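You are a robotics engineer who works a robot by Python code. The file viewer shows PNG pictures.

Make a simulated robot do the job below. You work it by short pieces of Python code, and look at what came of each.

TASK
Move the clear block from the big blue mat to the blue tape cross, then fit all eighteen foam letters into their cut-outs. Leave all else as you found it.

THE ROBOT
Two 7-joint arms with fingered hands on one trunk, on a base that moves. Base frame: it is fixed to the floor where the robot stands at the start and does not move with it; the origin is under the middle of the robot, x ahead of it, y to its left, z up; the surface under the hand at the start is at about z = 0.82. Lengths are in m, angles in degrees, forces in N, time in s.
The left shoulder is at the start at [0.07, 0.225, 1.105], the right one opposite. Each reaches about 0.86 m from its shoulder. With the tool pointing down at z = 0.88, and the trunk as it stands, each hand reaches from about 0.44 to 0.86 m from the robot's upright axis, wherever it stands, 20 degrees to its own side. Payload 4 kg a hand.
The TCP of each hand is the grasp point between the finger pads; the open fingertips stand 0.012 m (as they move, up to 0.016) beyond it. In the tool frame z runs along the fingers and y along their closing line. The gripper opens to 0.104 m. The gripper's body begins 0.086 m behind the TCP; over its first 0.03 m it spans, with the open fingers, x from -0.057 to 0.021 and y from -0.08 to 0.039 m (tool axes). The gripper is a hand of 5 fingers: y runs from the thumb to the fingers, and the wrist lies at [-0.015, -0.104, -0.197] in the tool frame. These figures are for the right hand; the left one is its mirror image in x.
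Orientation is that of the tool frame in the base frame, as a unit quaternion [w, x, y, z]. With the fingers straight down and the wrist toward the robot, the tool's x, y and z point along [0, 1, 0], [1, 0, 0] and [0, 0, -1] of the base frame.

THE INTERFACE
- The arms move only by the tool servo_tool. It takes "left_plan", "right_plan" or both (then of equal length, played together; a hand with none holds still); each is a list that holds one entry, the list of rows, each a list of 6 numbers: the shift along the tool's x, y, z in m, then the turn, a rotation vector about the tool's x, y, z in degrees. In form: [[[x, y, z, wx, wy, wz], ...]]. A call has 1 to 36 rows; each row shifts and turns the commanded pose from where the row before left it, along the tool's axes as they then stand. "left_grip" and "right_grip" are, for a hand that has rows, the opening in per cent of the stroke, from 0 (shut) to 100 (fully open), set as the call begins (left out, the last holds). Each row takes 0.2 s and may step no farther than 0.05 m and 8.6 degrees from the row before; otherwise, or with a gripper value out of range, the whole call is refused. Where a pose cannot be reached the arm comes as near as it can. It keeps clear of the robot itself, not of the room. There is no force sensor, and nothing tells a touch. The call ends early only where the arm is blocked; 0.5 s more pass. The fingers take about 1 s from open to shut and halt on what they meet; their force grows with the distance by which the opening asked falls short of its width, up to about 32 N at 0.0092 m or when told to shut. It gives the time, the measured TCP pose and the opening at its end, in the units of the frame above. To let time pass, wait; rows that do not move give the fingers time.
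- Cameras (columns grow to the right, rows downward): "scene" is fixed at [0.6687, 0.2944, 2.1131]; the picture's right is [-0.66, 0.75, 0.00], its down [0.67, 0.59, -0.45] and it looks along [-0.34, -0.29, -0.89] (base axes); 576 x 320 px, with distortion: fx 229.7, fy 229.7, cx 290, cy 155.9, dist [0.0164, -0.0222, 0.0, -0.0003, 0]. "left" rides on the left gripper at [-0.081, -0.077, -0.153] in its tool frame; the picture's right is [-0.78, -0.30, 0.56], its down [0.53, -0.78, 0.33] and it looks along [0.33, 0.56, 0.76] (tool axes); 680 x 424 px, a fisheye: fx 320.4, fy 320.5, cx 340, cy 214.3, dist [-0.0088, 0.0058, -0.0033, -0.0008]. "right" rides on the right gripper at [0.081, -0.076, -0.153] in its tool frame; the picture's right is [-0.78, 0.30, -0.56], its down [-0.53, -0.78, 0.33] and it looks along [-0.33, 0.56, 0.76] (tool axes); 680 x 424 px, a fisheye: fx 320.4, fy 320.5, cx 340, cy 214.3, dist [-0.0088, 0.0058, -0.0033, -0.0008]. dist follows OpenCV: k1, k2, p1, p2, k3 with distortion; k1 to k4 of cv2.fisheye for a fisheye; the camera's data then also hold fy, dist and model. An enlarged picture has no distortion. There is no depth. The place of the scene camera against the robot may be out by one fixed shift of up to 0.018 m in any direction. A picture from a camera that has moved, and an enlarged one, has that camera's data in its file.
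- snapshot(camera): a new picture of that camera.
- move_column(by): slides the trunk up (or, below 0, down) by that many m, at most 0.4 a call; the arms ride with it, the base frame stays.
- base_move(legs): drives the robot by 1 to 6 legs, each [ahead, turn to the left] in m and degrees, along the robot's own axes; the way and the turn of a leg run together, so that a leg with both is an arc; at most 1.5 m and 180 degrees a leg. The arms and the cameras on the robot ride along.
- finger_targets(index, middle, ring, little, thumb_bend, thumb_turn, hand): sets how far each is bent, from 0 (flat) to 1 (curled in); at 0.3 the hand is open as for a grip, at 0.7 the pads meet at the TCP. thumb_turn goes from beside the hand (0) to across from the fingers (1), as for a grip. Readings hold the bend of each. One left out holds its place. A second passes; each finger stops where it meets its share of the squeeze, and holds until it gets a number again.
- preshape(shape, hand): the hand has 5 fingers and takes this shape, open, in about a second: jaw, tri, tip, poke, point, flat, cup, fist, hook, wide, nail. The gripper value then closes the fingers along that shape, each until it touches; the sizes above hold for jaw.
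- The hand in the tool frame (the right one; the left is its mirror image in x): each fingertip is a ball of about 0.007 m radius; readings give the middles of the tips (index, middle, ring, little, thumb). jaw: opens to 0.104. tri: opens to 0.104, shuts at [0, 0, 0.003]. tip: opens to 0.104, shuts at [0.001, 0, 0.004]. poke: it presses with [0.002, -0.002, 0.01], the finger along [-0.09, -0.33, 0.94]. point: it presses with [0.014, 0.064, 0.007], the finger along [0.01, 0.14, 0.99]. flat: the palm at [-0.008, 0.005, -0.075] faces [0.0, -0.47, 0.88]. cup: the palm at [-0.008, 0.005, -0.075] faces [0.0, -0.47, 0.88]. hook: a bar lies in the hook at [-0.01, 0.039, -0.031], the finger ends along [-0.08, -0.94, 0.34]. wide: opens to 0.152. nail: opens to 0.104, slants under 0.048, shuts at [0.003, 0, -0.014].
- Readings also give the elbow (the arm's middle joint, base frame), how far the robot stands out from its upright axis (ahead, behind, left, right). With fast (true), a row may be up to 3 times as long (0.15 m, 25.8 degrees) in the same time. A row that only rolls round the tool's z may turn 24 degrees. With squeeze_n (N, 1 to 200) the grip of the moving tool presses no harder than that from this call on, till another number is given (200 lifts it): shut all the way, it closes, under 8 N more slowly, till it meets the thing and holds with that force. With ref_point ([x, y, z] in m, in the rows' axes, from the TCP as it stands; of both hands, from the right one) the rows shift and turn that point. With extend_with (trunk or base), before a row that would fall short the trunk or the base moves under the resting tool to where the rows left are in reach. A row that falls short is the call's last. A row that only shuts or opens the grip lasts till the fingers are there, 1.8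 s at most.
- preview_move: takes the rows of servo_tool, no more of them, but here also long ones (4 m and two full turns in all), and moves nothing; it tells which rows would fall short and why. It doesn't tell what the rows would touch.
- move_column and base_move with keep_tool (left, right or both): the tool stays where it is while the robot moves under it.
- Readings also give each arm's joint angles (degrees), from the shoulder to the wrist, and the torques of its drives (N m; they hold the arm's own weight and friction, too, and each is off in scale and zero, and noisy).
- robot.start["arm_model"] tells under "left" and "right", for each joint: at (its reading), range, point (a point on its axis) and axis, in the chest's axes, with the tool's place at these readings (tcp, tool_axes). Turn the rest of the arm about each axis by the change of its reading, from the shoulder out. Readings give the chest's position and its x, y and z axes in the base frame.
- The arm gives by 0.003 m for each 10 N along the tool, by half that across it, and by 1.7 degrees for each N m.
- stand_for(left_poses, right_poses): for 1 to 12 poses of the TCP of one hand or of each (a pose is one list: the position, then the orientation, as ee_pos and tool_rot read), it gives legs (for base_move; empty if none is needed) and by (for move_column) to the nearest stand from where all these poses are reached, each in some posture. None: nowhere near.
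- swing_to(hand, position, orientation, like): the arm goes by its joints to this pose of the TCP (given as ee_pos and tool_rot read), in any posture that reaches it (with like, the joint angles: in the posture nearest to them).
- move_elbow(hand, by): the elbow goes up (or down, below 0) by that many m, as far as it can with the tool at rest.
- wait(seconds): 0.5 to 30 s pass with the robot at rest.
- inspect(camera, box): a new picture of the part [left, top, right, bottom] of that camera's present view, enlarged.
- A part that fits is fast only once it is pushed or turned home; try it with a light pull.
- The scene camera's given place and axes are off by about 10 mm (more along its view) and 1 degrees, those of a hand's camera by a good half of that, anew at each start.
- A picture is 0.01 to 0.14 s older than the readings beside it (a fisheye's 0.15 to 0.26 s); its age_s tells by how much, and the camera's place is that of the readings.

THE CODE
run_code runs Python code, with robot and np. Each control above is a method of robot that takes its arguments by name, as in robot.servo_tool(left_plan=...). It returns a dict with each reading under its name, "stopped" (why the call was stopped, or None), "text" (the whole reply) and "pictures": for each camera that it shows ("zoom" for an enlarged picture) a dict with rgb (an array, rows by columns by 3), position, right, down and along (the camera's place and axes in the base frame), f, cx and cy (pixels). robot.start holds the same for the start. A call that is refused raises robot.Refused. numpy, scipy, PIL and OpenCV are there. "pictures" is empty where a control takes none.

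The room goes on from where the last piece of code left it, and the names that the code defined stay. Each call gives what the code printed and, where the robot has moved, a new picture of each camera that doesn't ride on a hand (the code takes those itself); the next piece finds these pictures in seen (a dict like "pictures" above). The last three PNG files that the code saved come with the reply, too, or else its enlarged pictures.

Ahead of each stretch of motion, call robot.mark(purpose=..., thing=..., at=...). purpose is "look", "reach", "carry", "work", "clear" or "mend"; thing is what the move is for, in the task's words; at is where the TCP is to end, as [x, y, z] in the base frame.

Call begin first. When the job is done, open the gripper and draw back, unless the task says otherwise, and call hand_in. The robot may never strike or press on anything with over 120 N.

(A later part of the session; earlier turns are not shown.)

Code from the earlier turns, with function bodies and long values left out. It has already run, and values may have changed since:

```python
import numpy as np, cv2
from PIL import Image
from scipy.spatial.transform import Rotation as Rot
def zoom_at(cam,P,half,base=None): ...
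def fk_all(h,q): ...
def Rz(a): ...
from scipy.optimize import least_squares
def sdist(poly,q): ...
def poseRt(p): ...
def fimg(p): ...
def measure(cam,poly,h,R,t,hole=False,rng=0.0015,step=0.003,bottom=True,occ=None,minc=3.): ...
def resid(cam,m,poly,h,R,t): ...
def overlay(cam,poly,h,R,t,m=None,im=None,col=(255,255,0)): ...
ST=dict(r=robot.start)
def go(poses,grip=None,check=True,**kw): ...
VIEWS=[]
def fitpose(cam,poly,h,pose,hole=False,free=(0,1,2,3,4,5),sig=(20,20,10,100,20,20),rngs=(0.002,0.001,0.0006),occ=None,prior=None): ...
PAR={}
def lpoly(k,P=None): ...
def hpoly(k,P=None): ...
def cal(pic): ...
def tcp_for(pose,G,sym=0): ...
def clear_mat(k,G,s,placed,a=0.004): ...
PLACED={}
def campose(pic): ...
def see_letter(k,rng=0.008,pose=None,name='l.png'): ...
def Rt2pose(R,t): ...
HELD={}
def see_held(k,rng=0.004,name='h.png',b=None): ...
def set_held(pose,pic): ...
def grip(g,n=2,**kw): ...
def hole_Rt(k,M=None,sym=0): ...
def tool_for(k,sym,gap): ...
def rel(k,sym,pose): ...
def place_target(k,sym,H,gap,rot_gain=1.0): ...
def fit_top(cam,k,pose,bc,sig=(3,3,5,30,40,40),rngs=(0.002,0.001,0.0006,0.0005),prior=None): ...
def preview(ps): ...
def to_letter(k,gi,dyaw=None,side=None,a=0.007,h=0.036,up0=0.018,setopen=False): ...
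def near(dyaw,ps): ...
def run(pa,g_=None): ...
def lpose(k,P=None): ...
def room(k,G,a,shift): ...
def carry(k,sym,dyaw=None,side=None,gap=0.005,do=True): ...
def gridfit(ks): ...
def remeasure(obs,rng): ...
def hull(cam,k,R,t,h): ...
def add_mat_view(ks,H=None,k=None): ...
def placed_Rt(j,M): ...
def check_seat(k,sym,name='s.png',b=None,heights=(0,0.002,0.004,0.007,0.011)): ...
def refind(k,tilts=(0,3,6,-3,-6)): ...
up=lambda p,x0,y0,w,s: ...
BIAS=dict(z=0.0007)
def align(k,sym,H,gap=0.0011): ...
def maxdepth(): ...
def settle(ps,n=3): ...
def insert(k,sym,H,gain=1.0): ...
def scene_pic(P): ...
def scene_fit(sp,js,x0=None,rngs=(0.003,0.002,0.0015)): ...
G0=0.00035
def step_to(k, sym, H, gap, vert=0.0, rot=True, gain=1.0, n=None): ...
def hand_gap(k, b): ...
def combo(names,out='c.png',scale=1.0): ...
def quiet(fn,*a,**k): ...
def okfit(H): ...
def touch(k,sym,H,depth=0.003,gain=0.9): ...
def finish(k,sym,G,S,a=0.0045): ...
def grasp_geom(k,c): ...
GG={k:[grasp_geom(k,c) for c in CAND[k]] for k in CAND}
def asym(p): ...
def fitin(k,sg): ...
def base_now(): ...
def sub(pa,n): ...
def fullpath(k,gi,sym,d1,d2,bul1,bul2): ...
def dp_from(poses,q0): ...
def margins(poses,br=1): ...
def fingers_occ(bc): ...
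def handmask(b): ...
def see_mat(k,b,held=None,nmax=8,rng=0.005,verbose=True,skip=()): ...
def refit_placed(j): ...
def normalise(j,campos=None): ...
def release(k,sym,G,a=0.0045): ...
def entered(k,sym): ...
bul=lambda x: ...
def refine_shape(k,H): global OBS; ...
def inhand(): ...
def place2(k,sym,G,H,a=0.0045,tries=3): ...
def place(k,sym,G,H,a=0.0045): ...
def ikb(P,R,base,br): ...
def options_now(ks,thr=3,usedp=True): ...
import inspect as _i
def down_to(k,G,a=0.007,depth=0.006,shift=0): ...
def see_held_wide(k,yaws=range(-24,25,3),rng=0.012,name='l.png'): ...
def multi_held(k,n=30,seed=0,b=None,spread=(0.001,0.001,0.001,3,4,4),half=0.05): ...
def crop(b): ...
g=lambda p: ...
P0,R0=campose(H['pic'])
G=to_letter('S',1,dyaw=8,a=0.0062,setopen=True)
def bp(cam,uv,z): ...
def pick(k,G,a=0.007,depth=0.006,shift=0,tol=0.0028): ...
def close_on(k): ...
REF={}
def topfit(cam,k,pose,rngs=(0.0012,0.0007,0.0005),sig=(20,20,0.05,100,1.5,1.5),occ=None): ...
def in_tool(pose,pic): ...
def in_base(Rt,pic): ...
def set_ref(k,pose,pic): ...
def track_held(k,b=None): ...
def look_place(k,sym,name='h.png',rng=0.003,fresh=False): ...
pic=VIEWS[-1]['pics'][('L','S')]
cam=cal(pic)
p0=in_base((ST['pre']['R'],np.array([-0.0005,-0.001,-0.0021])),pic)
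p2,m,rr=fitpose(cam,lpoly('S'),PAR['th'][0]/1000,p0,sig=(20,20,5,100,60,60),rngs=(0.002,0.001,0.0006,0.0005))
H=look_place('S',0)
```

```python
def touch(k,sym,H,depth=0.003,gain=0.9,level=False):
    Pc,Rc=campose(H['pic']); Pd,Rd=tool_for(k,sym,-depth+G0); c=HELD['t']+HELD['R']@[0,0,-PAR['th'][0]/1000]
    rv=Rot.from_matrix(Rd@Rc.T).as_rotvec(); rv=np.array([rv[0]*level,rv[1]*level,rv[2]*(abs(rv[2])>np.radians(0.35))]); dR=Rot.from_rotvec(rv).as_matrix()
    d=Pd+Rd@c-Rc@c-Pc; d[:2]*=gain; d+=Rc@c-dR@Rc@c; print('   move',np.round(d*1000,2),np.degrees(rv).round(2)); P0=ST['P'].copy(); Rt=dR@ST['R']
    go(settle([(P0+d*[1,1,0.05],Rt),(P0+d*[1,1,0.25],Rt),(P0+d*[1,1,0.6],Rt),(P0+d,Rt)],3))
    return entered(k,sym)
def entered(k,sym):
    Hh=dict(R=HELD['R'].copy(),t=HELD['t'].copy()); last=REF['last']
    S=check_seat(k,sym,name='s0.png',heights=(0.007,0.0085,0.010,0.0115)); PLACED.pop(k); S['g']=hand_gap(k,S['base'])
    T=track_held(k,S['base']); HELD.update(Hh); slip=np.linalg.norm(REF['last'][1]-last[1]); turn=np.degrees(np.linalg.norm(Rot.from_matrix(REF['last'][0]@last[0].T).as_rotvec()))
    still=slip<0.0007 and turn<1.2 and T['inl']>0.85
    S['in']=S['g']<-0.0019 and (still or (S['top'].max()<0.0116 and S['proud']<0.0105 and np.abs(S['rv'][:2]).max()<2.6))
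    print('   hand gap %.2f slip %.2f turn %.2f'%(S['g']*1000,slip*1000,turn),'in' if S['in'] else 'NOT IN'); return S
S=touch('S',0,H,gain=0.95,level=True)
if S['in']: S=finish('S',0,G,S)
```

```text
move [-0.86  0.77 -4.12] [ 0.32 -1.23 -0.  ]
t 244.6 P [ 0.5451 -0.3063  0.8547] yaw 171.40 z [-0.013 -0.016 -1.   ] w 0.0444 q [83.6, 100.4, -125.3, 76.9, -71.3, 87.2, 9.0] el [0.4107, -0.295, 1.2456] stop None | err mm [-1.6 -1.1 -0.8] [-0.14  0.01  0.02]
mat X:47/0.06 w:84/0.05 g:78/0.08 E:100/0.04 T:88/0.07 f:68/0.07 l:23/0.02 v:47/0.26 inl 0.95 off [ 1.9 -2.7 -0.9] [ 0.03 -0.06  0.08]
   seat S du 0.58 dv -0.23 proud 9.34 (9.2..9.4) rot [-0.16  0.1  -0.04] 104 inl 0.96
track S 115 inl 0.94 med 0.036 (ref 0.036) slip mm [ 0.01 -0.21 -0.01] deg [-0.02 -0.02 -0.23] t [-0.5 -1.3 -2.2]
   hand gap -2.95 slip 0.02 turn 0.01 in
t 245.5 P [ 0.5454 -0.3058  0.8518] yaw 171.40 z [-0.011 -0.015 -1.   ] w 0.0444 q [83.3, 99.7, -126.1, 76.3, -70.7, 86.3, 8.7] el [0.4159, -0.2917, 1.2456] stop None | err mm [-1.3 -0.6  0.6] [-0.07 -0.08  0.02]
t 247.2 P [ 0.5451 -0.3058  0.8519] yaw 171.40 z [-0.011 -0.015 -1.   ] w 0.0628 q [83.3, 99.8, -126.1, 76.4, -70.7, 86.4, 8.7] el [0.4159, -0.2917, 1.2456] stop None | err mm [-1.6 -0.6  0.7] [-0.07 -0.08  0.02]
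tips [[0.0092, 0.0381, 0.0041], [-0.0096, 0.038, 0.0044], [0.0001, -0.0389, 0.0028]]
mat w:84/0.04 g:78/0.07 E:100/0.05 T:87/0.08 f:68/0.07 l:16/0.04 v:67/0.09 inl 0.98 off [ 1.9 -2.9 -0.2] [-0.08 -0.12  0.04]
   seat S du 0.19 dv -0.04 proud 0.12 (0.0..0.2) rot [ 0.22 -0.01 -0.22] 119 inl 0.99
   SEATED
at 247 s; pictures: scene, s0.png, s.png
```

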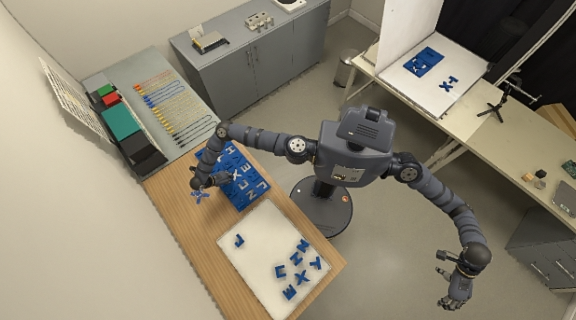

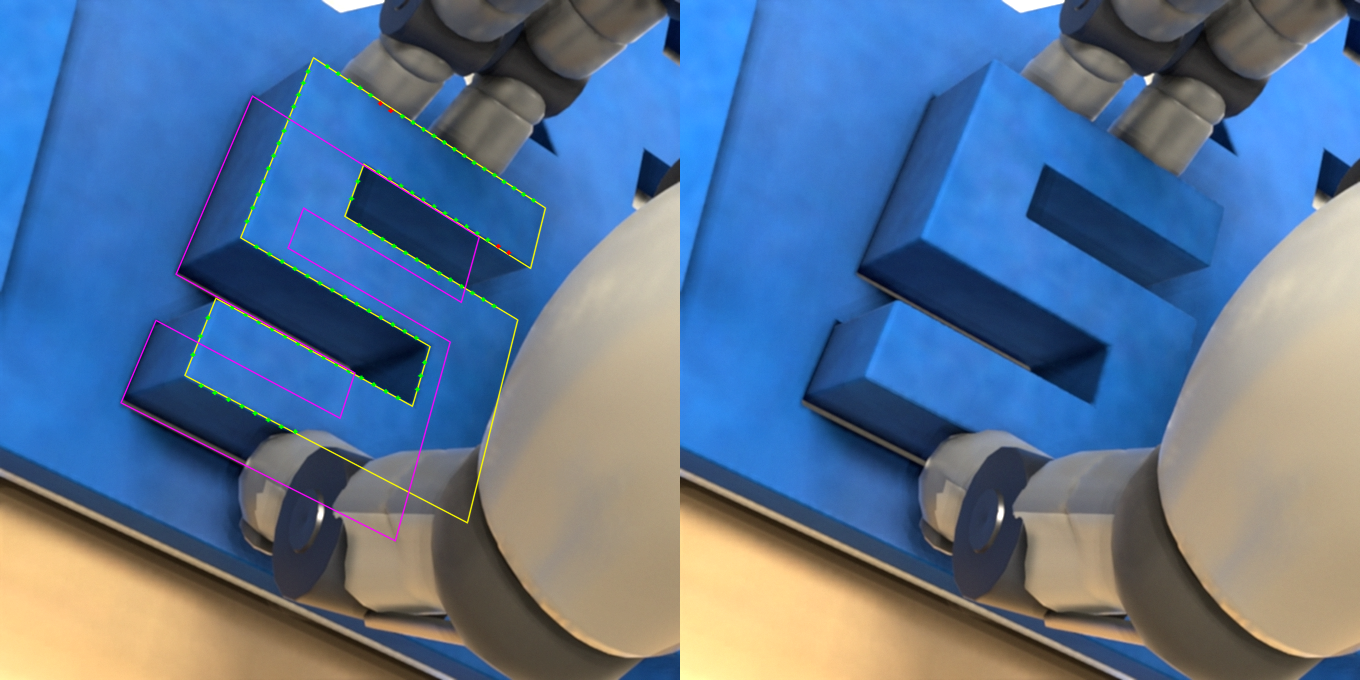

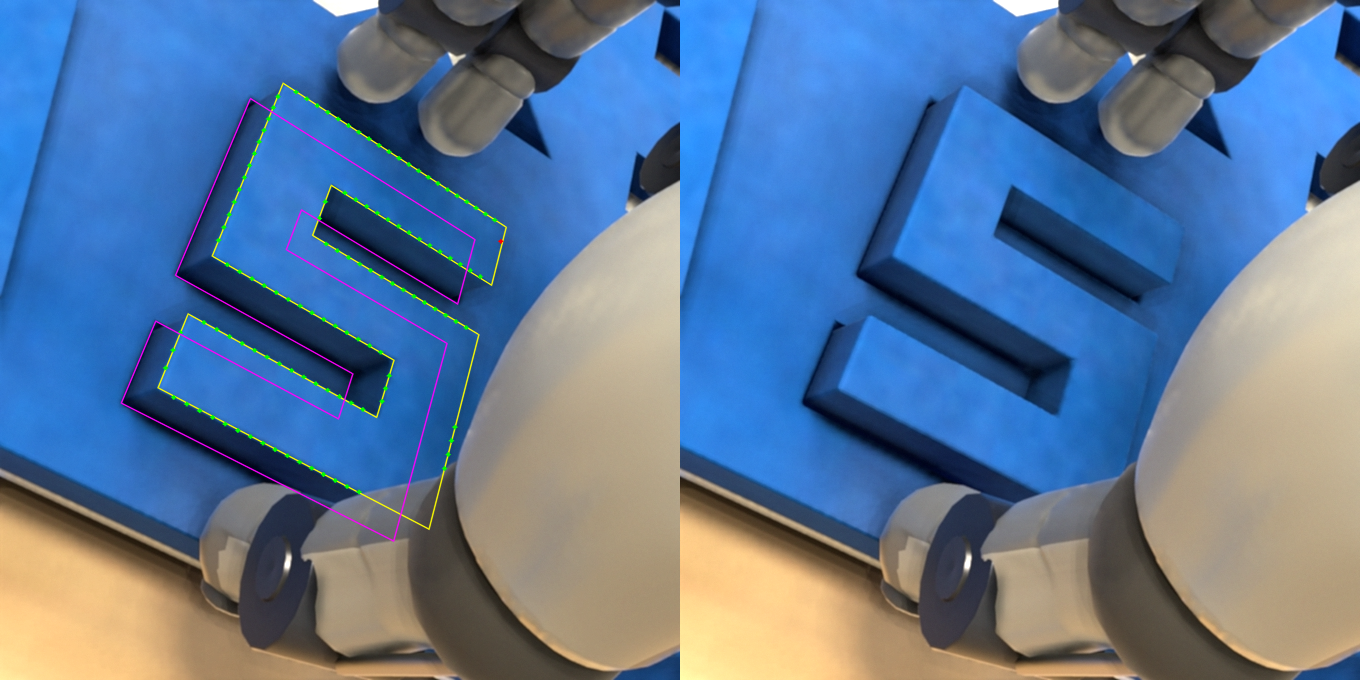

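```python
o=options_now('XEHCNTJ')
for k in 'XEHCNTJ':
    print(k,np.round(lpose(k)[:2],3),round(np.degrees(lpose(k)[3])))
    for gi,g in enumerate(GG[k]): print('   ',gi,g['cand'],'w %.1f'%(g['w']*1000),np.round(g['c']*1000,1),'yaw',round(np.degrees(tcp_for(lpose(k),g)[1])),room(k,g,0.006,0)[:3],[(j,round(c*1000,1)) for c,j in clear_mat(k,g,0,PLACED)[:2]])
```

```text
X 0 g 0 sym 0 d1 158 d2 -67 bul 0 ends 40 22 path -99 mat room 11.3
X 0 g 0 sym 0 d1 -202 d2 -67 bul 0 ends 40 22 path -99 mat room 11.3
X 0 g 0 sym 180 d1 158 d2 113 bul 0.06 ends 40 23 path -99 mat room 17.0
X 0 g 0 sym 180 d1 -202 d2 113 bul 0 ends 40 23 path -99 mat room 17.0
X 1 g 180 sym 0 d1 -22 d2 -67 bul 0 ends 45 23 path -99 mat room 17.5
X 1 g 180 sym 180 d1 -22 d2 113 bul 0 ends 45 22 path -99 mat room 11.4
X 2 g 90 sym 0 d1 -112 d2 -67 bul 0 ends 45 17 path -99 mat room 6.2
X 2 g 90 sym 180 d1 -112 d2 113 bul 0 ends 45 32 path -99 mat room 13.7
X 3 g 270 sym 0 d1 68 d2 -67 bul 0 ends 7 32 path -99 mat room 13.9
X 3 g 270 sym 180 d1 68 d2 113 bul 0.06 ends 7 17 path -99 mat room 6.9
E 2 g 180 sym 0 d1 -89 d2 0 bul 0 ends 46 34 path -99 mat room 4.4
H 0 g 0 sym 0 d1 91 d2 0 bul 0 ends 14 34 path -99 mat room 8.7
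H 0 g 0 sym 180 d1 91 d2 -180 bul 0 ends 14 17 path -99 mat room 6.4
H 1 g 180 sym 0 d1 -89 d2 0 bul 0 ends 34 17 path -99 mat room 6.6
H 1 g 180 sym 180 d1 -89 d2 180 bul 0 ends 34 34 path -99 mat room 8.5
C 0 g 90 sym 0 d1 62 d2 119 bul 0.12 ends 8 17 path -99 mat room 2.1
C 1 g 270 sym 0 d1 -118 d2 119 bul 0 ends 41 33 path -99 mat room 2.5
C 2 g 180 sym 0 d1 152 d2 119 bul 0 ends 46 27 path -99 mat room 35.3
C 2 g 180 sym 0 d1 -208 d2 119 bul 0 ends 46 27 path -99 mat room 35.3
T 0 g 90 sym 0 d1 -33 d2 -147 bul 0 ends 45 35 path -99 mat room 1.6
T 0 g 90 sym 0 d1 -33 d2 213 bul 0 ends 45 35 path -99 mat room 1.6
T 1 g 270 sym 0 d1 147 d2 -147 bul 0 ends 33 37 path -99 mat room 4.1
T 3 g 180 sym 0 d1 57 d2 -147 bul 0 ends 17 20 path -99 mat room 24.7
J 0 g 180 sym 0 d1 -176 d2 87 bul 0 ends 32 21 path -99 mat room 4.2
J 0 g 180 sym 0 d1 184 d2 87 bul 0 ends 32 21 path -99 mat room 4.2
X [0.628 0.35 ] -30
    0 (0, 0, 0) w 34.4 [3.6 0. ] yaw -30 [(3.2, 'X'), (13.6, 'E'), (29.2, 'C')] [('G', np.float64(11.3)), ('V', np.float64(35.5))]
    1 (180, 0, 0) w 34.4 [-3.8  0. ] yaw 150 [(2.9, 'X'), (22.4, 'E'), (23.9, 'T')] [('G', np.float64(17.5)), ('S', np.float64(35.2))]
    2 (90, 0, 0) w 32.1 [0.  4.5] yaw 60 [(2.7, 'X'), (18.1, 'H'), (20.6, 'rim')] [('S', np.float64(6.2)), ('G', np.float64(39.9))]
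    3 (270, 0, 0) w 32.0 [-0.  -4.2] yaw 240 [(2.5, 'X'), (9.2, 'H'), (30.8, 'rim')] [('S', np.float64(13.9)), ('V', np.float64(34.5))]
E [0.714 0.346] -98
    0 (90, 0, 0) w 50.3 [-0.  -0.1] yaw -8 [(-5.7, 'X'), (4.4, 'E'), (47.3, 'rim')] [('V', np.float64(33.1)), ('M', np.float64(36.9))]
    1 (270, 0, 0) w 50.3 [-0.  -0.1] yaw 172 [(-1.0, 'X'), (4.5, 'E'), (43.8, 'rim')] [('M', np.float64(36.3)), ('V', np.float64(40.0))]
    2 (180, 0, 0) w 42.4 [-2.4  0. ] yaw 82 [(4.4, 'E'), (12.6, 'rim'), (29.4, 'C')] [('M', np.float64(4.4)), ('V', np.float64(13.5))]
H [0.583 0.277] -98
    0 (0, 0, 0) w 48.8 [0.1 0. ] yaw -98 [(4.4, 'H'), (13.5, 'X'), (20.1, 'N')] [('V', np.float64(8.7)), ('Y', np.float64(9.5))]
    1 (180, 0, 0) w 48.8 [ 0.1 -0. ] yaw 82 [(4.5, 'H'), (12.6, 'X'), (26.5, 'T')] [('V', np.float64(6.6)), ('Y', np.float64(13.0))]
C [0.677 0.255] 144
    0 (90, 0, 0) w 50.6 [0. 0.] yaw 234 [(4.5, 'C'), (26.6, 'E'), (38.8, 'H')] [('K', np.float64(2.1)), ('M', np.float64(8.6))]
    1 (270, 0, 0) w 50.5 [0. 0.] yaw 414 [(4.5, 'C'), (22.9, 'E'), (44.9, 'X')] [('K', np.float64(2.5)), ('M', np.float64(3.9))]
    2 (180, -10, 0) w 14.1 [-16.7   0. ] yaw 324 [(3.7, 'C'), (48.6, 'X'), (55.2, 'H')] [('K', np.float64(35.3)), ('M', np.float64(35.4))]
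N [0.513 0.264] -171
    0 (0, 0, 0) w 48.7 [0.1 0. ] yaw -171 [(-11.9, 'rim'), (-7.6, 'H'), (4.4, 'N')] [('M', np.float64(35.3)), ('L', np.float64(36.4))]
    1 (180, 0, 0) w 48.7 [ 0.1 -0. ] yaw 9 [(-11.4, 'rim'), (-8.7, 'H'), (4.5, 'N')] [('L', np.float64(35.8)), ('M', np.float64(42.3))]
T [0.537 0.362] 49
    0 (90, 0, 0) w 51.3 [-0.  -0.2] yaw 139 [(4.5, 'T'), (5.2, 'rim'), (11.9, 'X')] [('F', np.float64(1.6)), ('U', np.float64(39.4))]
    1 (270, 0, 0) w 51.2 [-0.  -0.1] yaw 319 [(4.5, 'T'), (5.5, 'X'), (8.4, 'rim')] [('F', np.float64(4.1)), ('V', np.float64(32.8))]
    2 (0, 0, -10) w 16.1 [  0.1 -10. ] yaw 49 [(4.5, 'T'), (21.2, 'X'), (35.2, 'N')] [('G', np.float64(23.2)), ('Z', np.float64(26.2))]
    3 (180, 0, -10) w 16.1 [  0.1 -10. ] yaw 229 [(4.5, 'T'), (28.4, 'X'), (29.5, 'H')] [('G', np.float64(24.7)), ('Z', np.float64(25.0))]
J [ 0.715 -0.008] 176
    0 (180, 0, -12.5) w 44.1 [ -0.1 -12.5] yaw 356 [(4.5, 'J'), (31.7, 'rim'), (204.3, 'C')] [('M', np.float64(4.2)), ('L', np.float64(122.4))]
    1 (0, 0, -9) w 44.2 [-0.1 -9. ] yaw 176 [(4.6, 'J'), (30.2, 'rim'), (200.7, 'C')] [('M', np.float64(5.7)), ('L', np.float64(119.5))]
at 247 s; pictures: scene
```

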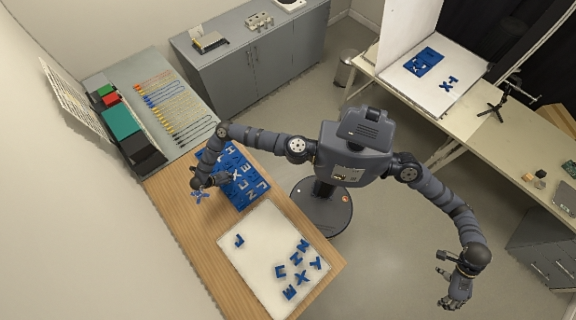

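```python
print(base_now(), ST['r']['right_joint angles'])
```

```text
(0.1065, 0.1672, 31.1, 1.2545) [83.3, 99.8, -126.1, 76.4, -70.7, 86.4, 8.7]
at 247 s; pictures: none, as the robot has not moved
```

```python
a,a2,b,b2_=fullpath('X',1,0,-22,-67,0,0)
base=base_now(); q0=ST['r']['right_joint angles']; prev=np.array([q0])
for P,R in (a+a2+b+b2_)[:4]:
    o=ikb(P,R,base,1); Q,m,_=o; d=np.abs(Q[:,None]-prev[None]).max(-1); print(np.round(P,3),len(Q),d.min().round(1),Q[d.min(1).argmin()].round(0),m.max().round(0)); prev=Q
```

```text
[ 0.547 -0.305  0.869] 100 129.1 [-46. 114. -40.  78.  -3.  27. 138.] 37.0
[ 0.55  -0.28   0.882] 100 4.9 [102.  41. 130.  83.  71.  44.  95.] 38.0
[ 0.555 -0.239  0.889] 102 5.7 [107.  37. 132.  89.  69.  40.  98.] 37.0
[ 0.56  -0.196  0.894] 103 4.6 [110.  33. 134.  93.  68.  36. 102.] 36.0
at 247 s; pictures: none, as the robot has not moved
```

```python
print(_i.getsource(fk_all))
out=fk_all(np.zeros(7)) if fk_all.__code__.co_argcount==1 else None
print([np.shape(x) for x in out])
for x in out:
    if np.shape(x)==(3,3): R0=np.array(x); print(R0)
IK_R0=R0.copy()
Q,m,_=ikb(ST['P'],ST['R'],base_now(),1); d=np.abs(Q-ST['r']['right_joint angles']).max(1); print(Q[d.argmin()].round(1),ST['r']['right_joint angles'])
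```

```text
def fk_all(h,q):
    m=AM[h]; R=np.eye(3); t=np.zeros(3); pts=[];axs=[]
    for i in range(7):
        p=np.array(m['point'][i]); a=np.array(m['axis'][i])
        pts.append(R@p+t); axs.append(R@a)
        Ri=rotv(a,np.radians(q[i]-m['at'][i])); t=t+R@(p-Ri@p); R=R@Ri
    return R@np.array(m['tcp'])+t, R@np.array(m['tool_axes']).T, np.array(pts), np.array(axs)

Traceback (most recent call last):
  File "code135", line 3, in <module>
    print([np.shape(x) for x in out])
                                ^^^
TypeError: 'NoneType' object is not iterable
at 247 s; pictures: none, as the robot has not moved
```

```python
R0=fk_all('right',np.zeros(7))[1]; IK_R0=R0.copy()
Q,m,_=ikb(ST['P'],ST['R'],base_now(),1); d=np.abs(Q-ST['r']['right_joint angles']).max(1); print(Q[d.argmin()].round(1),ST['r']['right_joint angles'])
o=options_now('XEHCNTJ')
```

```text
[  77.6   99.  -122.3   76.   -68.7   85.     8. ] [83.3, 99.8, -126.1, 76.4, -70.7, 86.4, 8.7]
X 0 g 0 sym 0 d1 158 d2 -67 bul 0 ends 27 22 path 4 mat room 11.3
X 0 g 0 sym 0 d1 -202 d2 -67 bul 0 ends 27 22 path -99 mat room 11.3
X 0 g 0 sym 180 d1 158 d2 113 bul 0.06 ends 27 41 path -99 mat room 17.0
X 0 g 0 sym 180 d1 -202 d2 113 bul 0 ends 27 41 path -99 mat room 17.0
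X 1 g 180 sym 0 d1 -22 d2 -67 bul 0 ends 45 41 path 26 mat room 17.5
X 1 g 180 sym 180 d1 -22 d2 113 bul 0 ends 45 22 path 12 mat room 11.4
X 2 g 90 sym 0 d1 -112 d2 -67 bul 0 ends 23 29 path -2 mat room 6.2
X 2 g 90 sym 180 d1 -112 d2 113 bul 0 ends 23 41 path 2 mat room 13.7
X 3 g 270 sym 0 d1 68 d2 -67 bul 0 ends 18 41 path 17 mat room 13.9
X 3 g 270 sym 180 d1 68 d2 113 bul 0.06 ends 18 29 path -99 mat room 6.9
E 2 g 180 sym 0 d1 -89 d2 0 bul 0 ends 30 41 path 17 mat room 4.4
H 0 g 0 sym 0 d1 91 d2 0 bul 0 ends 22 16 path 1 mat room 8.7
H 0 g 0 sym 180 d1 91 d2 -180 bul 0 ends 22 25 path 7 mat room 6.4
H 1 g 180 sym 0 d1 -89 d2 0 bul 0 ends 23 25 path 6 mat room 6.6
H 1 g 180 sym 180 d1 -89 d2 180 bul 0 ends 23 16 path 14 mat room 8.5
C 0 g 90 sym 0 d1 62 d2 119 bul 0.12 ends 20 17 path 1 mat room 2.1
C 1 g 270 sym 0 d1 -118 d2 119 bul 0 ends 25 41 path 6 mat room 2.5
C 2 g 180 sym 0 d1 152 d2 119 bul 0 ends 28 36 path -99 mat room 35.3
C 2 g 180 sym 0 d1 -208 d2 119 bul 0 ends 28 36 path -99 mat room 35.3
T 0 g 90 sym 0 d1 -33 d2 -147 bul 0 ends 55 35 path 9 mat room 1.6
T 0 g 90 sym 0 d1 -33 d2 213 bul 0 ends 55 35 path -99 mat room 1.6
T 1 g 270 sym 0 d1 147 d2 -147 bul 0 ends 23 46 path 9 mat room 4.1
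T 3 g 180 sym 0 d1 57 d2 -147 bul 0 ends 24 21 path 20 mat room 24.7
J 0 g 180 sym 0 d1 -176 d2 87 bul 0 ends 8 21 path -99 mat room 4.2
J 0 g 180 sym 0 d1 184 d2 87 bul 0 ends 8 21 path -99 mat room 4.2
at 247 s; pictures: scene
```

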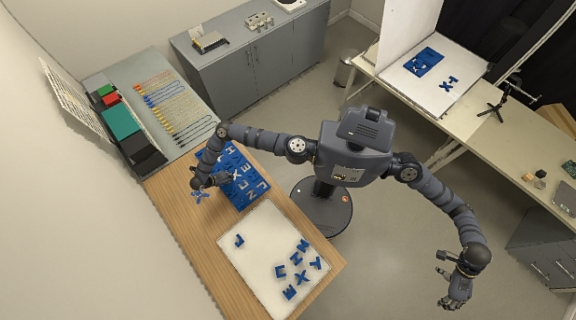

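```python
G=GG['X'][1]; a_=(ST['open']+0.6)/100*0.104/2-G['wmax']/2; print(a_,G['w'],G['wmax'],room('X',G,a_,0)); print(np.round(lpoly('X')*1000,1))
if room('X',G,a_,0)[0][0]>5:
    G=to_letter('X',1,dyaw=-22,a=a_)
    pose,pic,s,inl=see_letter('X')
```

```text
0.013537000000001017 0.03444999999999795 0.034749999999997956 [(8.5, 'X'), (15.4, 'E'), (20.1, 'T'), (32.0, 'rim')]
[[ 15.7  25.2]
 [ -0.1   8.6]
 [-15.9  25.2]
 [-33.7  25.1]
 [-11.1   0.1]
 [-33.9 -25.2]
 [-16.2 -25.2]
 [ -0.2  -8.4]
 [ 15.8 -25.2]
 [ 33.7 -25.1]
 [ 10.8   0.2]
 [ 33.5  25.2]]
room on tray [('E', np.float64(15.4)), ('T', np.float64(20.1)), ('T', np.float64(27.8))]
21 rows
t 251.5 P [0.6252 0.3543 0.8805] yaw 149.75 z [ 0.003 -0.001 -1.   ] w 0.0628 q [80.1, 26.6, -106.2, 64.5, -49.1, 66.1, 83.8] el [0.6033, 0.0538, 1.1955] stop None | err mm [ 0.1  2.  -0.9] [-0.04 -0.16  0.16]
letter X score 0.27 89 inl 1.00 vs model [ 2.4  3.4  1.3  1.7  0.4 -0.7]
at 252 s; pictures: scene, l.png
```

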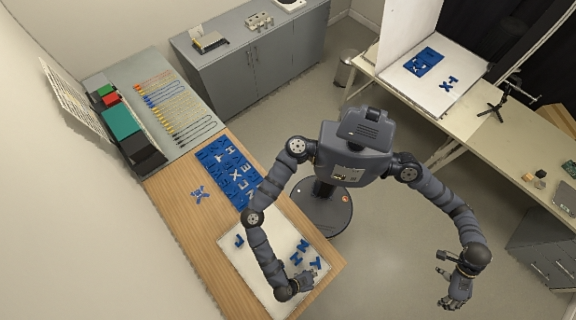

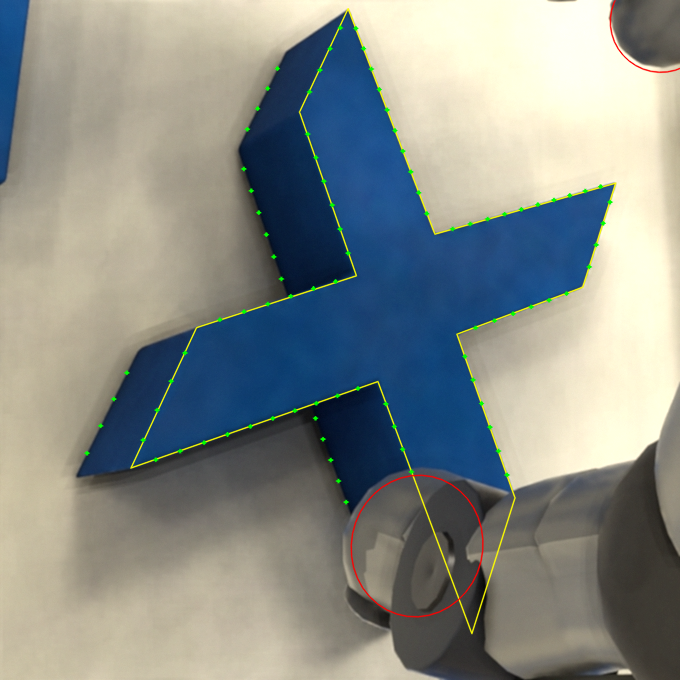

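```python
H=pick('X',G,a=a_,depth=0.006)
```

```text
letter X score 0.27 89 inl 1.00 vs model [ 2.4  3.4  1.3  1.7  0.4 -0.8]
move [  2.    0.5 -34.4] dyaw -0.20
t 253.2 P [0.6267 0.3524 0.8467] yaw 149.33 z [ 0.003  0.002 -1.   ] w 0.0628 q [76.3, 24.8, -106.1, 59.9, -49.3, 65.0, 80.7] el [0.6015, 0.0602, 1.174] stop None | err mm [-0.4 -0.4 -0.2] [ 0.11 -0.2  -0.06]
letter X score 0.26 89 inl 1.00 vs model [-0.3 -1.6 -2.2 -3.2  0.5 -0.4]
move [ 0.   1.2 -0.6] dyaw 0.24
t 255.8 P [0.6266 0.3523 0.8468] yaw 149.33 z [ 0.003  0.002 -1.   ] w 0.0285 q [76.3, 24.8, -106.1, 59.9, -49.3, 65.0, 80.7] el [0.6015, 0.0602, 1.174] stop None | err mm [-0.5 -0.5 -0.1] [ 0.11 -0.2  -0.06]
tips [[0.0089, 0.018, 0.0038], [-0.0082, 0.0197, 0.0025], [0.0001, -0.024, 0.0024]]
held X score 0.25 73 inl 0.99 shift mm [ 1.46 -3.01  0.88] deg [-0.66  0.77 -1.59] t [ 0.8 -6.  -2.6]
n 769 med 0.041 inl 0.952 step 0.06
n 769 med 0.041 inl 0.952 step 0.01
   outline change 0.06 [67.57 50.41]
held X score 0.25 73 inl 0.99 shift mm [-0.01  0.   -0.  ] deg [-0.    0.78 -1.59] t [ 0.8 -6.  -2.6]
   rise of the corners on closing -0.31..2.05 ok True
at 256 s; pictures: scene, l2.png, l.png
```

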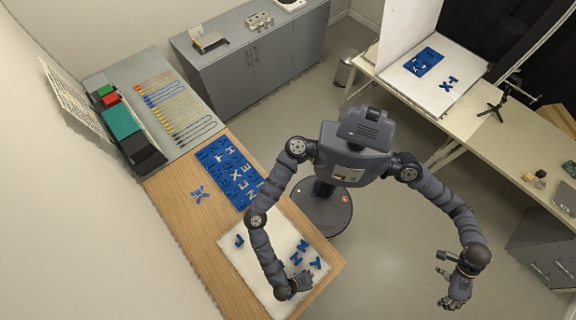

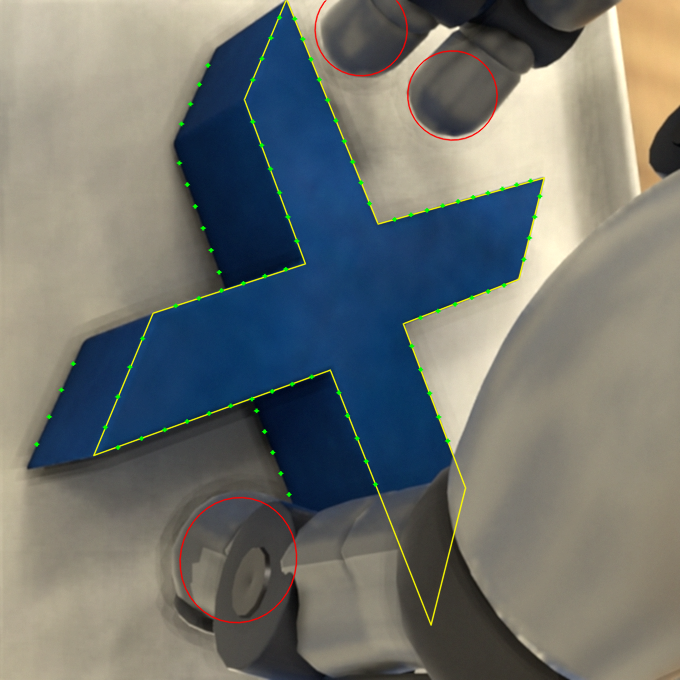

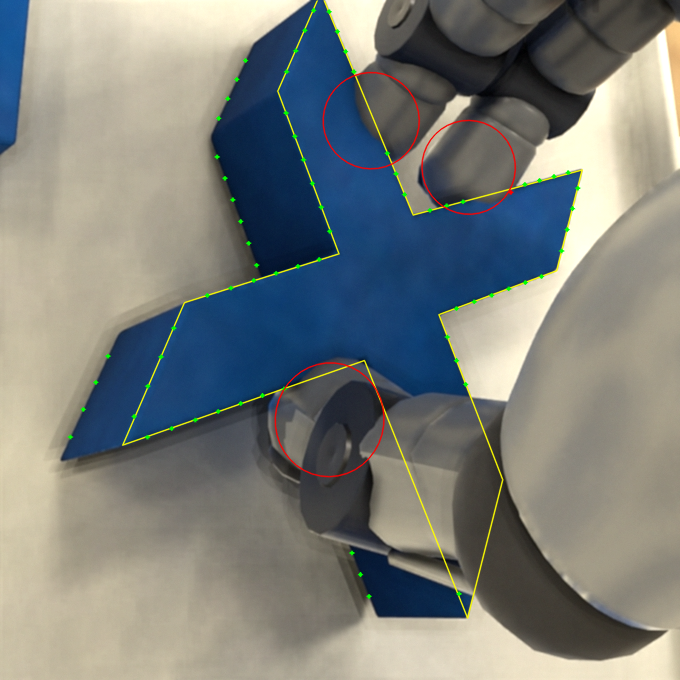

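```python
BIAS['z']=0.0002
H=carry('X',0,dyaw=-67,gap=0.0072)
```

```text
21 rows every row is in reach
t 260.3 P [ 0.4727 -0.2879  0.8656] yaw 82.77 z [-0.021  0.015 -1.   ] w 0.0274 q [90.2, 131.5, -125.8, 87.4, -47.3, 67.1, 63.3] el [0.2385, -0.3168, 1.2378] stop None | err mm [-0.9 -0.8  1.5] [-0.19 -0.1   0.17]
[[0.0079, 0.0173, 0.0042], [-0.0093, 0.018, 0.0044], [0.001, -0.024, 0.0031]]
held X score 0.22 73 inl 0.96 shift mm [-0.46 -0.72 -0.35] deg [-1.57 -0.06  0.46] t [ 1.2 -6.8 -2.2]
mat X:14/0.08 E:98/0.06 C:54/0.07 g:68/0.12 v:57/0.04 m:84/0.16 N:92/0.05 inl 0.98 off [-0.4 -4.  -0.8] [-0.13 -0.05  0.  ]
   bottom vs cut-out: du -0.09 dv -1.19 gap 6.93 (6.7..7.2) rot [-0.51 -0.   -1.41] free -1.23
at 260 s; pictures: scene, h.png, r.png
```

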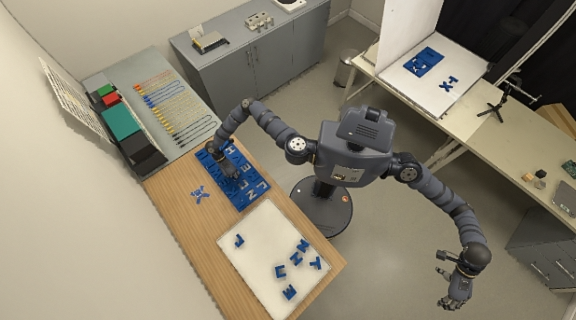

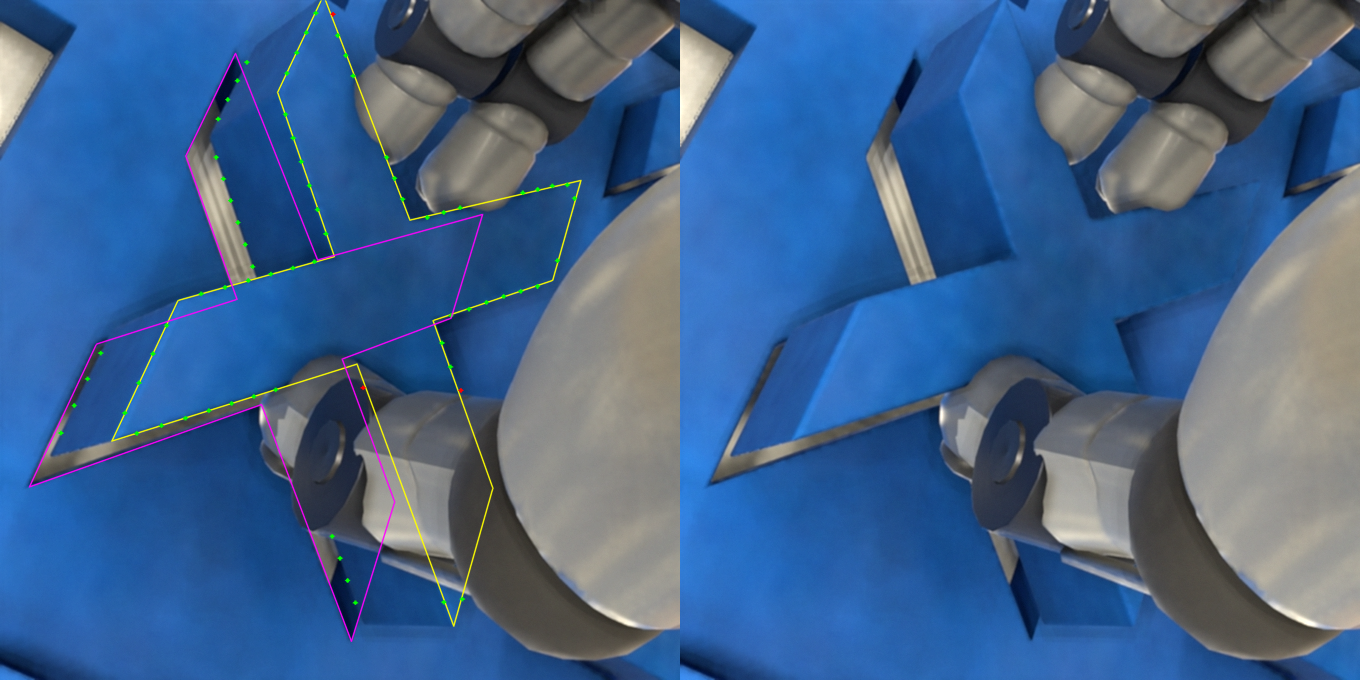

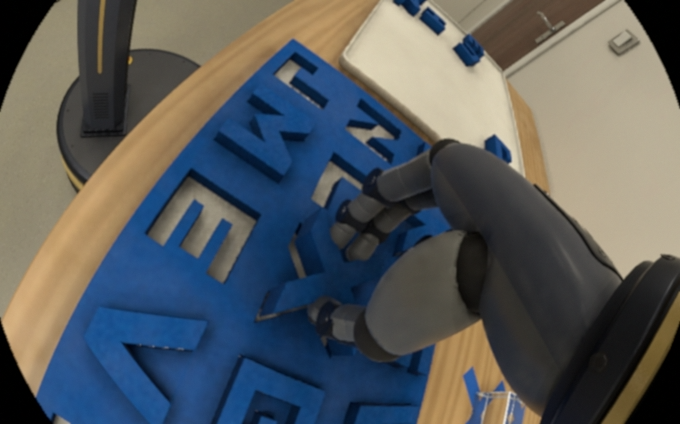

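```python
H,S=place('X',0,G,H)
```

```text
move [ 1.01 -0.22 -4.37] [0.   0.   1.41]
t 261.6 P [ 0.4746 -0.2879  0.861 ] yaw 83.80 z [-0.023  0.015 -1.   ] w 0.0273 q [90.9, 130.6, -126.8, 86.5, -47.3, 67.2, 62.3] el [0.2425, -0.3176, 1.2377] stop None | err mm [-0.  -0.6  1.2] [-0.17  0.   -0.21]
track X 91 inl 0.97 med 0.059 (ref 0.063) slip mm [-0.37  0.01 -0.01] deg [ 0.01  0.02 -0.44] t [ 0.8 -6.8 -2.2]
mat X:18/0.04 E:121/0.05 C:53/0.10 g:61/0.05 v:68/0.06 m:84/0.09 N:86/0.07 J:77/0.11 inl 0.99 off [-1.2 -4.  -0.6] [-0.04  0.03  0.03]
   bottom vs cut-out: du -0.17 dv 0.52 gap 1.88 (1.7..2.1) rot [-0.43 -0.07 -0.  ] free 0.21
   move [-0.49 -0.09 -4.53] [ 0. -0.  0.]
t 263.1 P [ 0.4737 -0.2881  0.8576] yaw 83.80 z [-0.021  0.015 -1.   ] w 0.0272 q [91.2, 130.5, -127.3, 86.3, -47.2, 67.0, 62.0] el [0.2452, -0.3178, 1.2357] stop None | err mm [-0.4 -0.7  2.4] [-0.17 -0.11 -0.21]
mat E:112/0.04 C:53/0.12 g:60/0.05 v:68/0.06 m:84/0.08 N:86/0.07 J:78/0.09 inl 0.99 off [-1.3 -3.2  0.4] [-0.09 -0.01  0.05]
   seat X du -0.25 dv 0.79 proud 12.05 (11.7..12.4) rot [0.72 0.1  1.47] 81 inl 0.95
track X 92 inl 0.97 med 0.057 (ref 0.063) slip mm [-1.22 -0.05 -0.03] deg [-0.05 -0.93 -1.95] t [-0.1 -6.9 -2.3]
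   hand gap -0.27 slip 0.86 turn 1.79 NOT IN
at 263 s; pictures: scene, h.png, s0.png
```

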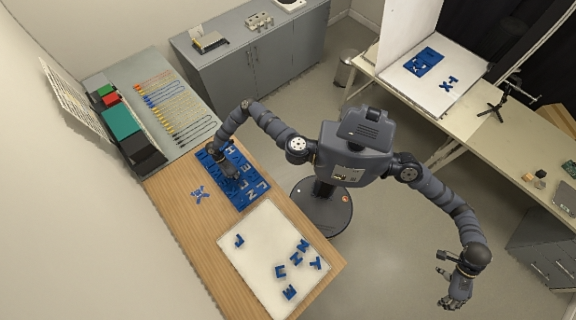

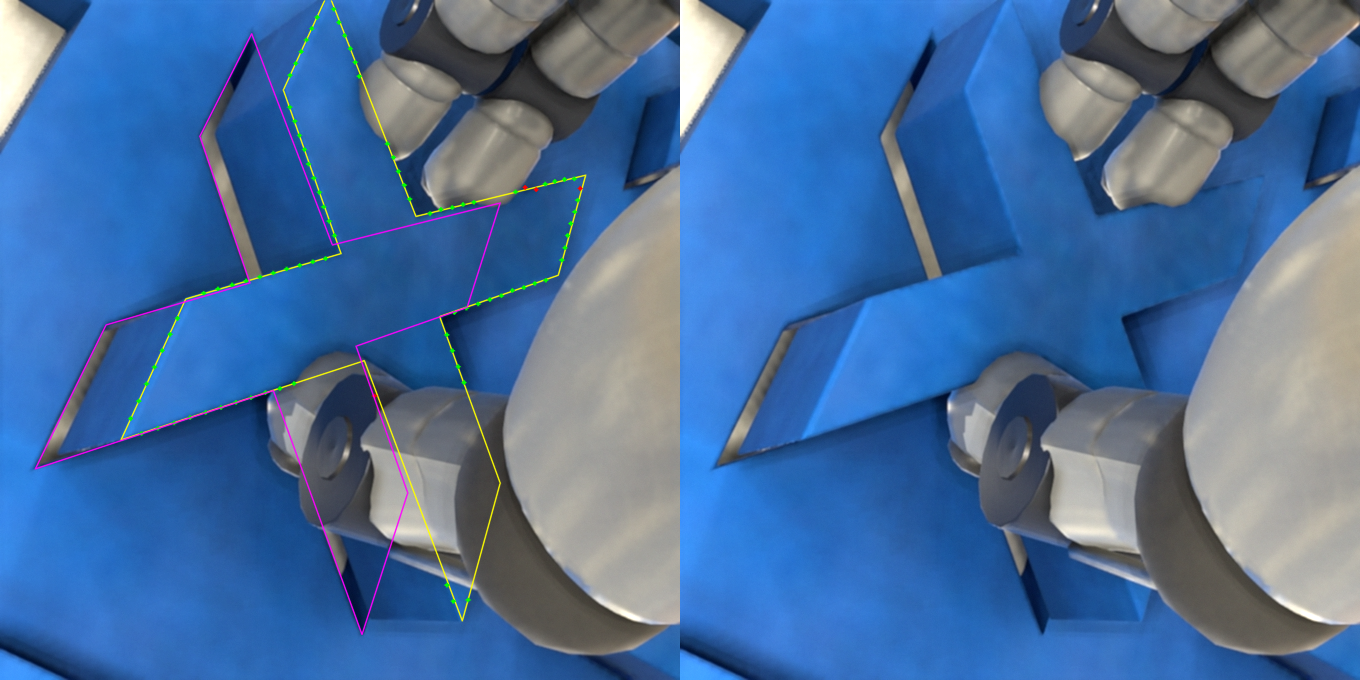

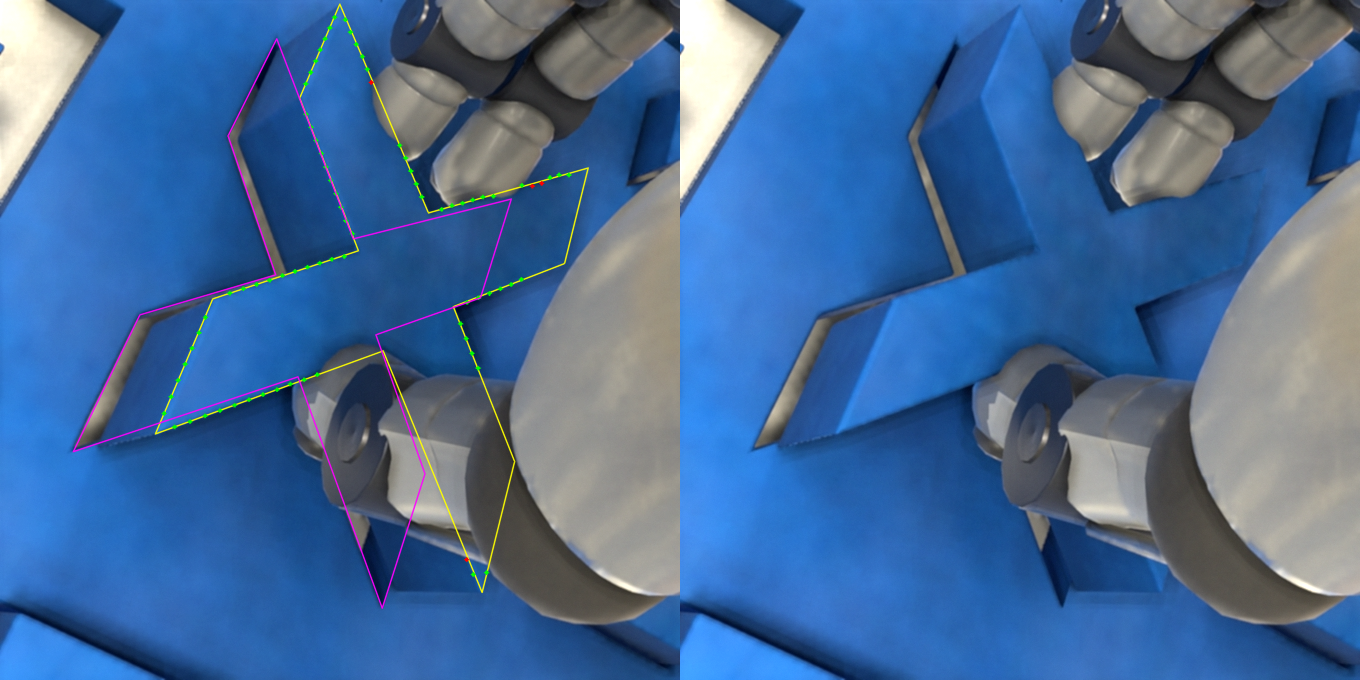

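```python
P0_=ST['P'].copy(); Rh_,_=hole_Rt('X'); dd=-0.5*(Rh_@np.array([S['c'][0],S['c'][1],0])); Rt_=Rz(np.radians(-0.9))@ST['R']
robot.mark(purpose='mend',thing='foam letter X',at=list(P0_+[0,0,0.0046]+dd))
go(settle([(P0_+[0,0,0.002],ST['R']),(P0_+[0,0,0.004],ST['R']),(P0_+[0,0,0.0046]+dd,Rt_)]))
H=look_place('X',0)
print([ST['r']['right_fingertips'][i] for i in (0,1,4)])
```

```text
t 264.4 P [ 0.4731 -0.2873  0.8605] yaw 83.34 z [-0.023  0.013 -1.   ] w 0.0263 q [90.6, 130.9, -126.6, 86.8, -47.0, 66.9, 62.4] el [0.2418, -0.3152, 1.2401] stop None | err mm [-0.6  0.2  0.7] [-0.29  0.02  0.23]
track X 89 inl 0.89 med 0.073 (ref 0.063) slip mm [-0.28 -0.17 -0.01] deg [-0.06 -0.93 -1.31] t [ 0.9 -7.  -2.2]
mat X:17/0.09 E:100/0.04 C:53/0.08 g:61/0.05 v:57/0.02 m:84/0.07 N:90/0.07 J:77/0.09 inl 0.99 off [-0.4 -4.2 -0.2] [0.04 0.07 0.05]
   bottom vs cut-out: du 0.48 dv 0.03 gap 2.90 (2.6..3.2) rot [0.63 0.01 0.33] free 0.27
[[0.0088, 0.0182, 0.0034], [-0.0093, 0.018, 0.0044], [0.0008, -0.0252, 0.0032]]
at 264 s; pictures: scene, h.png
```

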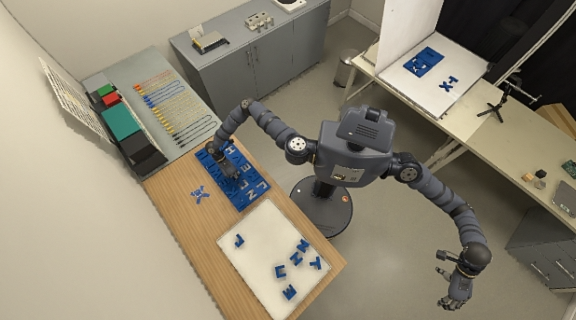

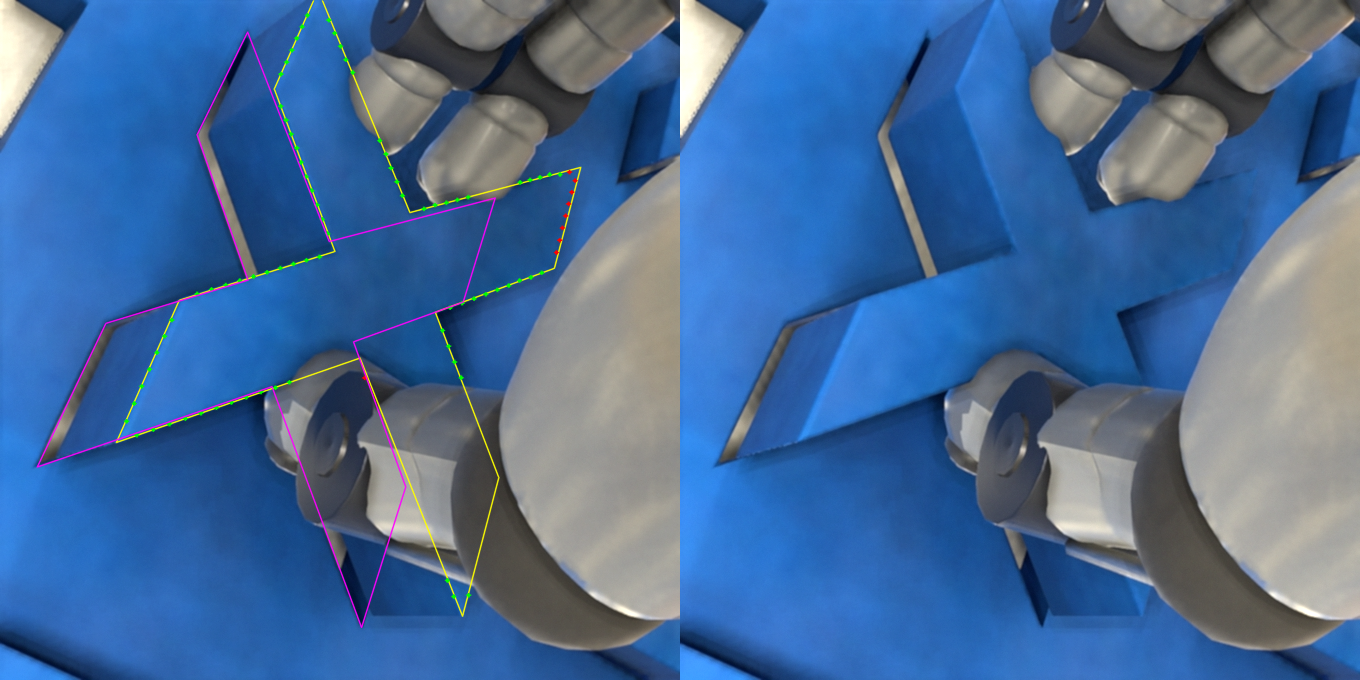

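```python
print(np.round(hpoly('X')*1000,2)); print(np.round(-sdist(hpoly('X'),lpoly('X'))*1000,2))
hs=dict(R=HELD['R'].copy(),t=HELD['t'].copy())
p2,p,b=multi_held('X',n=12,spread=(0,0,0.0005,0.5,1,1),half=0.053)
print(np.round(HELD['t']*1000,2))
H=look_place('X',0,fresh=True,rng=0.0007)
Rh0,t_h=hole_Rt('X'); R_,t_=poseRt(H['pose']); Bt=(np.c_[lpoly('X'),np.full(12,-PAR['th'][0]/1000)]@R_.T+t_-t_h)@Rh0
print(np.round(np.c_[Bt*1000,-sdist(hpoly('X'),Bt[:,:2])*1000],2))
```

```text
[[ 15.23  25.99]
 [ -0.17   9.89]
 [-15.51  25.98]
 [-35.45  25.91]
 [-12.24   0.19]
 [-35.87 -26.02]
 [-15.83 -26.09]
 [ -0.13  -9.6 ]
 [ 15.49 -26.  ]
 [ 35.59 -25.84]
 [ 11.92   0.12]
 [ 35.33  25.93]]
[0.84 1.32 0.77 0.77 1.15 0.82 0.92 1.2  0.78 0.78 1.09 0.73]
63 74 [-0.1  -0.01  0.03] [-0.02 -0.49  0.  ]
63 74 [-0.1  -0.01  0.04] [-0.02 -0.49  0.  ]
63 74 [-0.1  -0.01  0.03] [-0.02 -0.5   0.  ]
63 74 [-0.1  -0.01  0.03] [-0.02 -0.51  0.  ]
[ 0.88 -6.91 -2.07]
held X score 0.23 73 inl 0.97 shift mm [-0.04 -0.04  0.09] deg [ 0.   -0.5  -0.03] t [ 0.9 -6.9 -2.2]
mat X:17/0.05 E:101/0.04 C:53/0.06 g:61/0.06 v:57/0.03 m:84/0.07 N:90/0.07 J:77/0.12 inl 0.99 off [-0.4 -4.2 -0.3] [0.05 0.07 0.03]
   bottom vs cut-out: du 0.64 dv -0.18 gap 2.86 (2.5..3.2) rot [ 0.18 -0.53  0.33] free 0.16
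[[ 16.21  25.07   3.08   0.92]
 [  0.47   8.4    2.88   1.62]
 [-15.43  24.94   2.79   0.66]
 [-33.19  24.77   2.62   0.92]
 [-10.45  -0.18   2.75   1.83]
 [-33.08 -25.58   2.47   0.45]
 [-15.42 -25.42   2.63   0.16]
 [  0.47  -8.58   2.83   1.18]
 [ 16.58 -25.27   2.92   0.72]
 [ 34.48 -25.06   3.09   0.3 ]
 [ 11.48   0.04   2.96   0.46]
 [ 33.95  25.22   3.24   0.55]]
at 264 s; pictures: h.png
```

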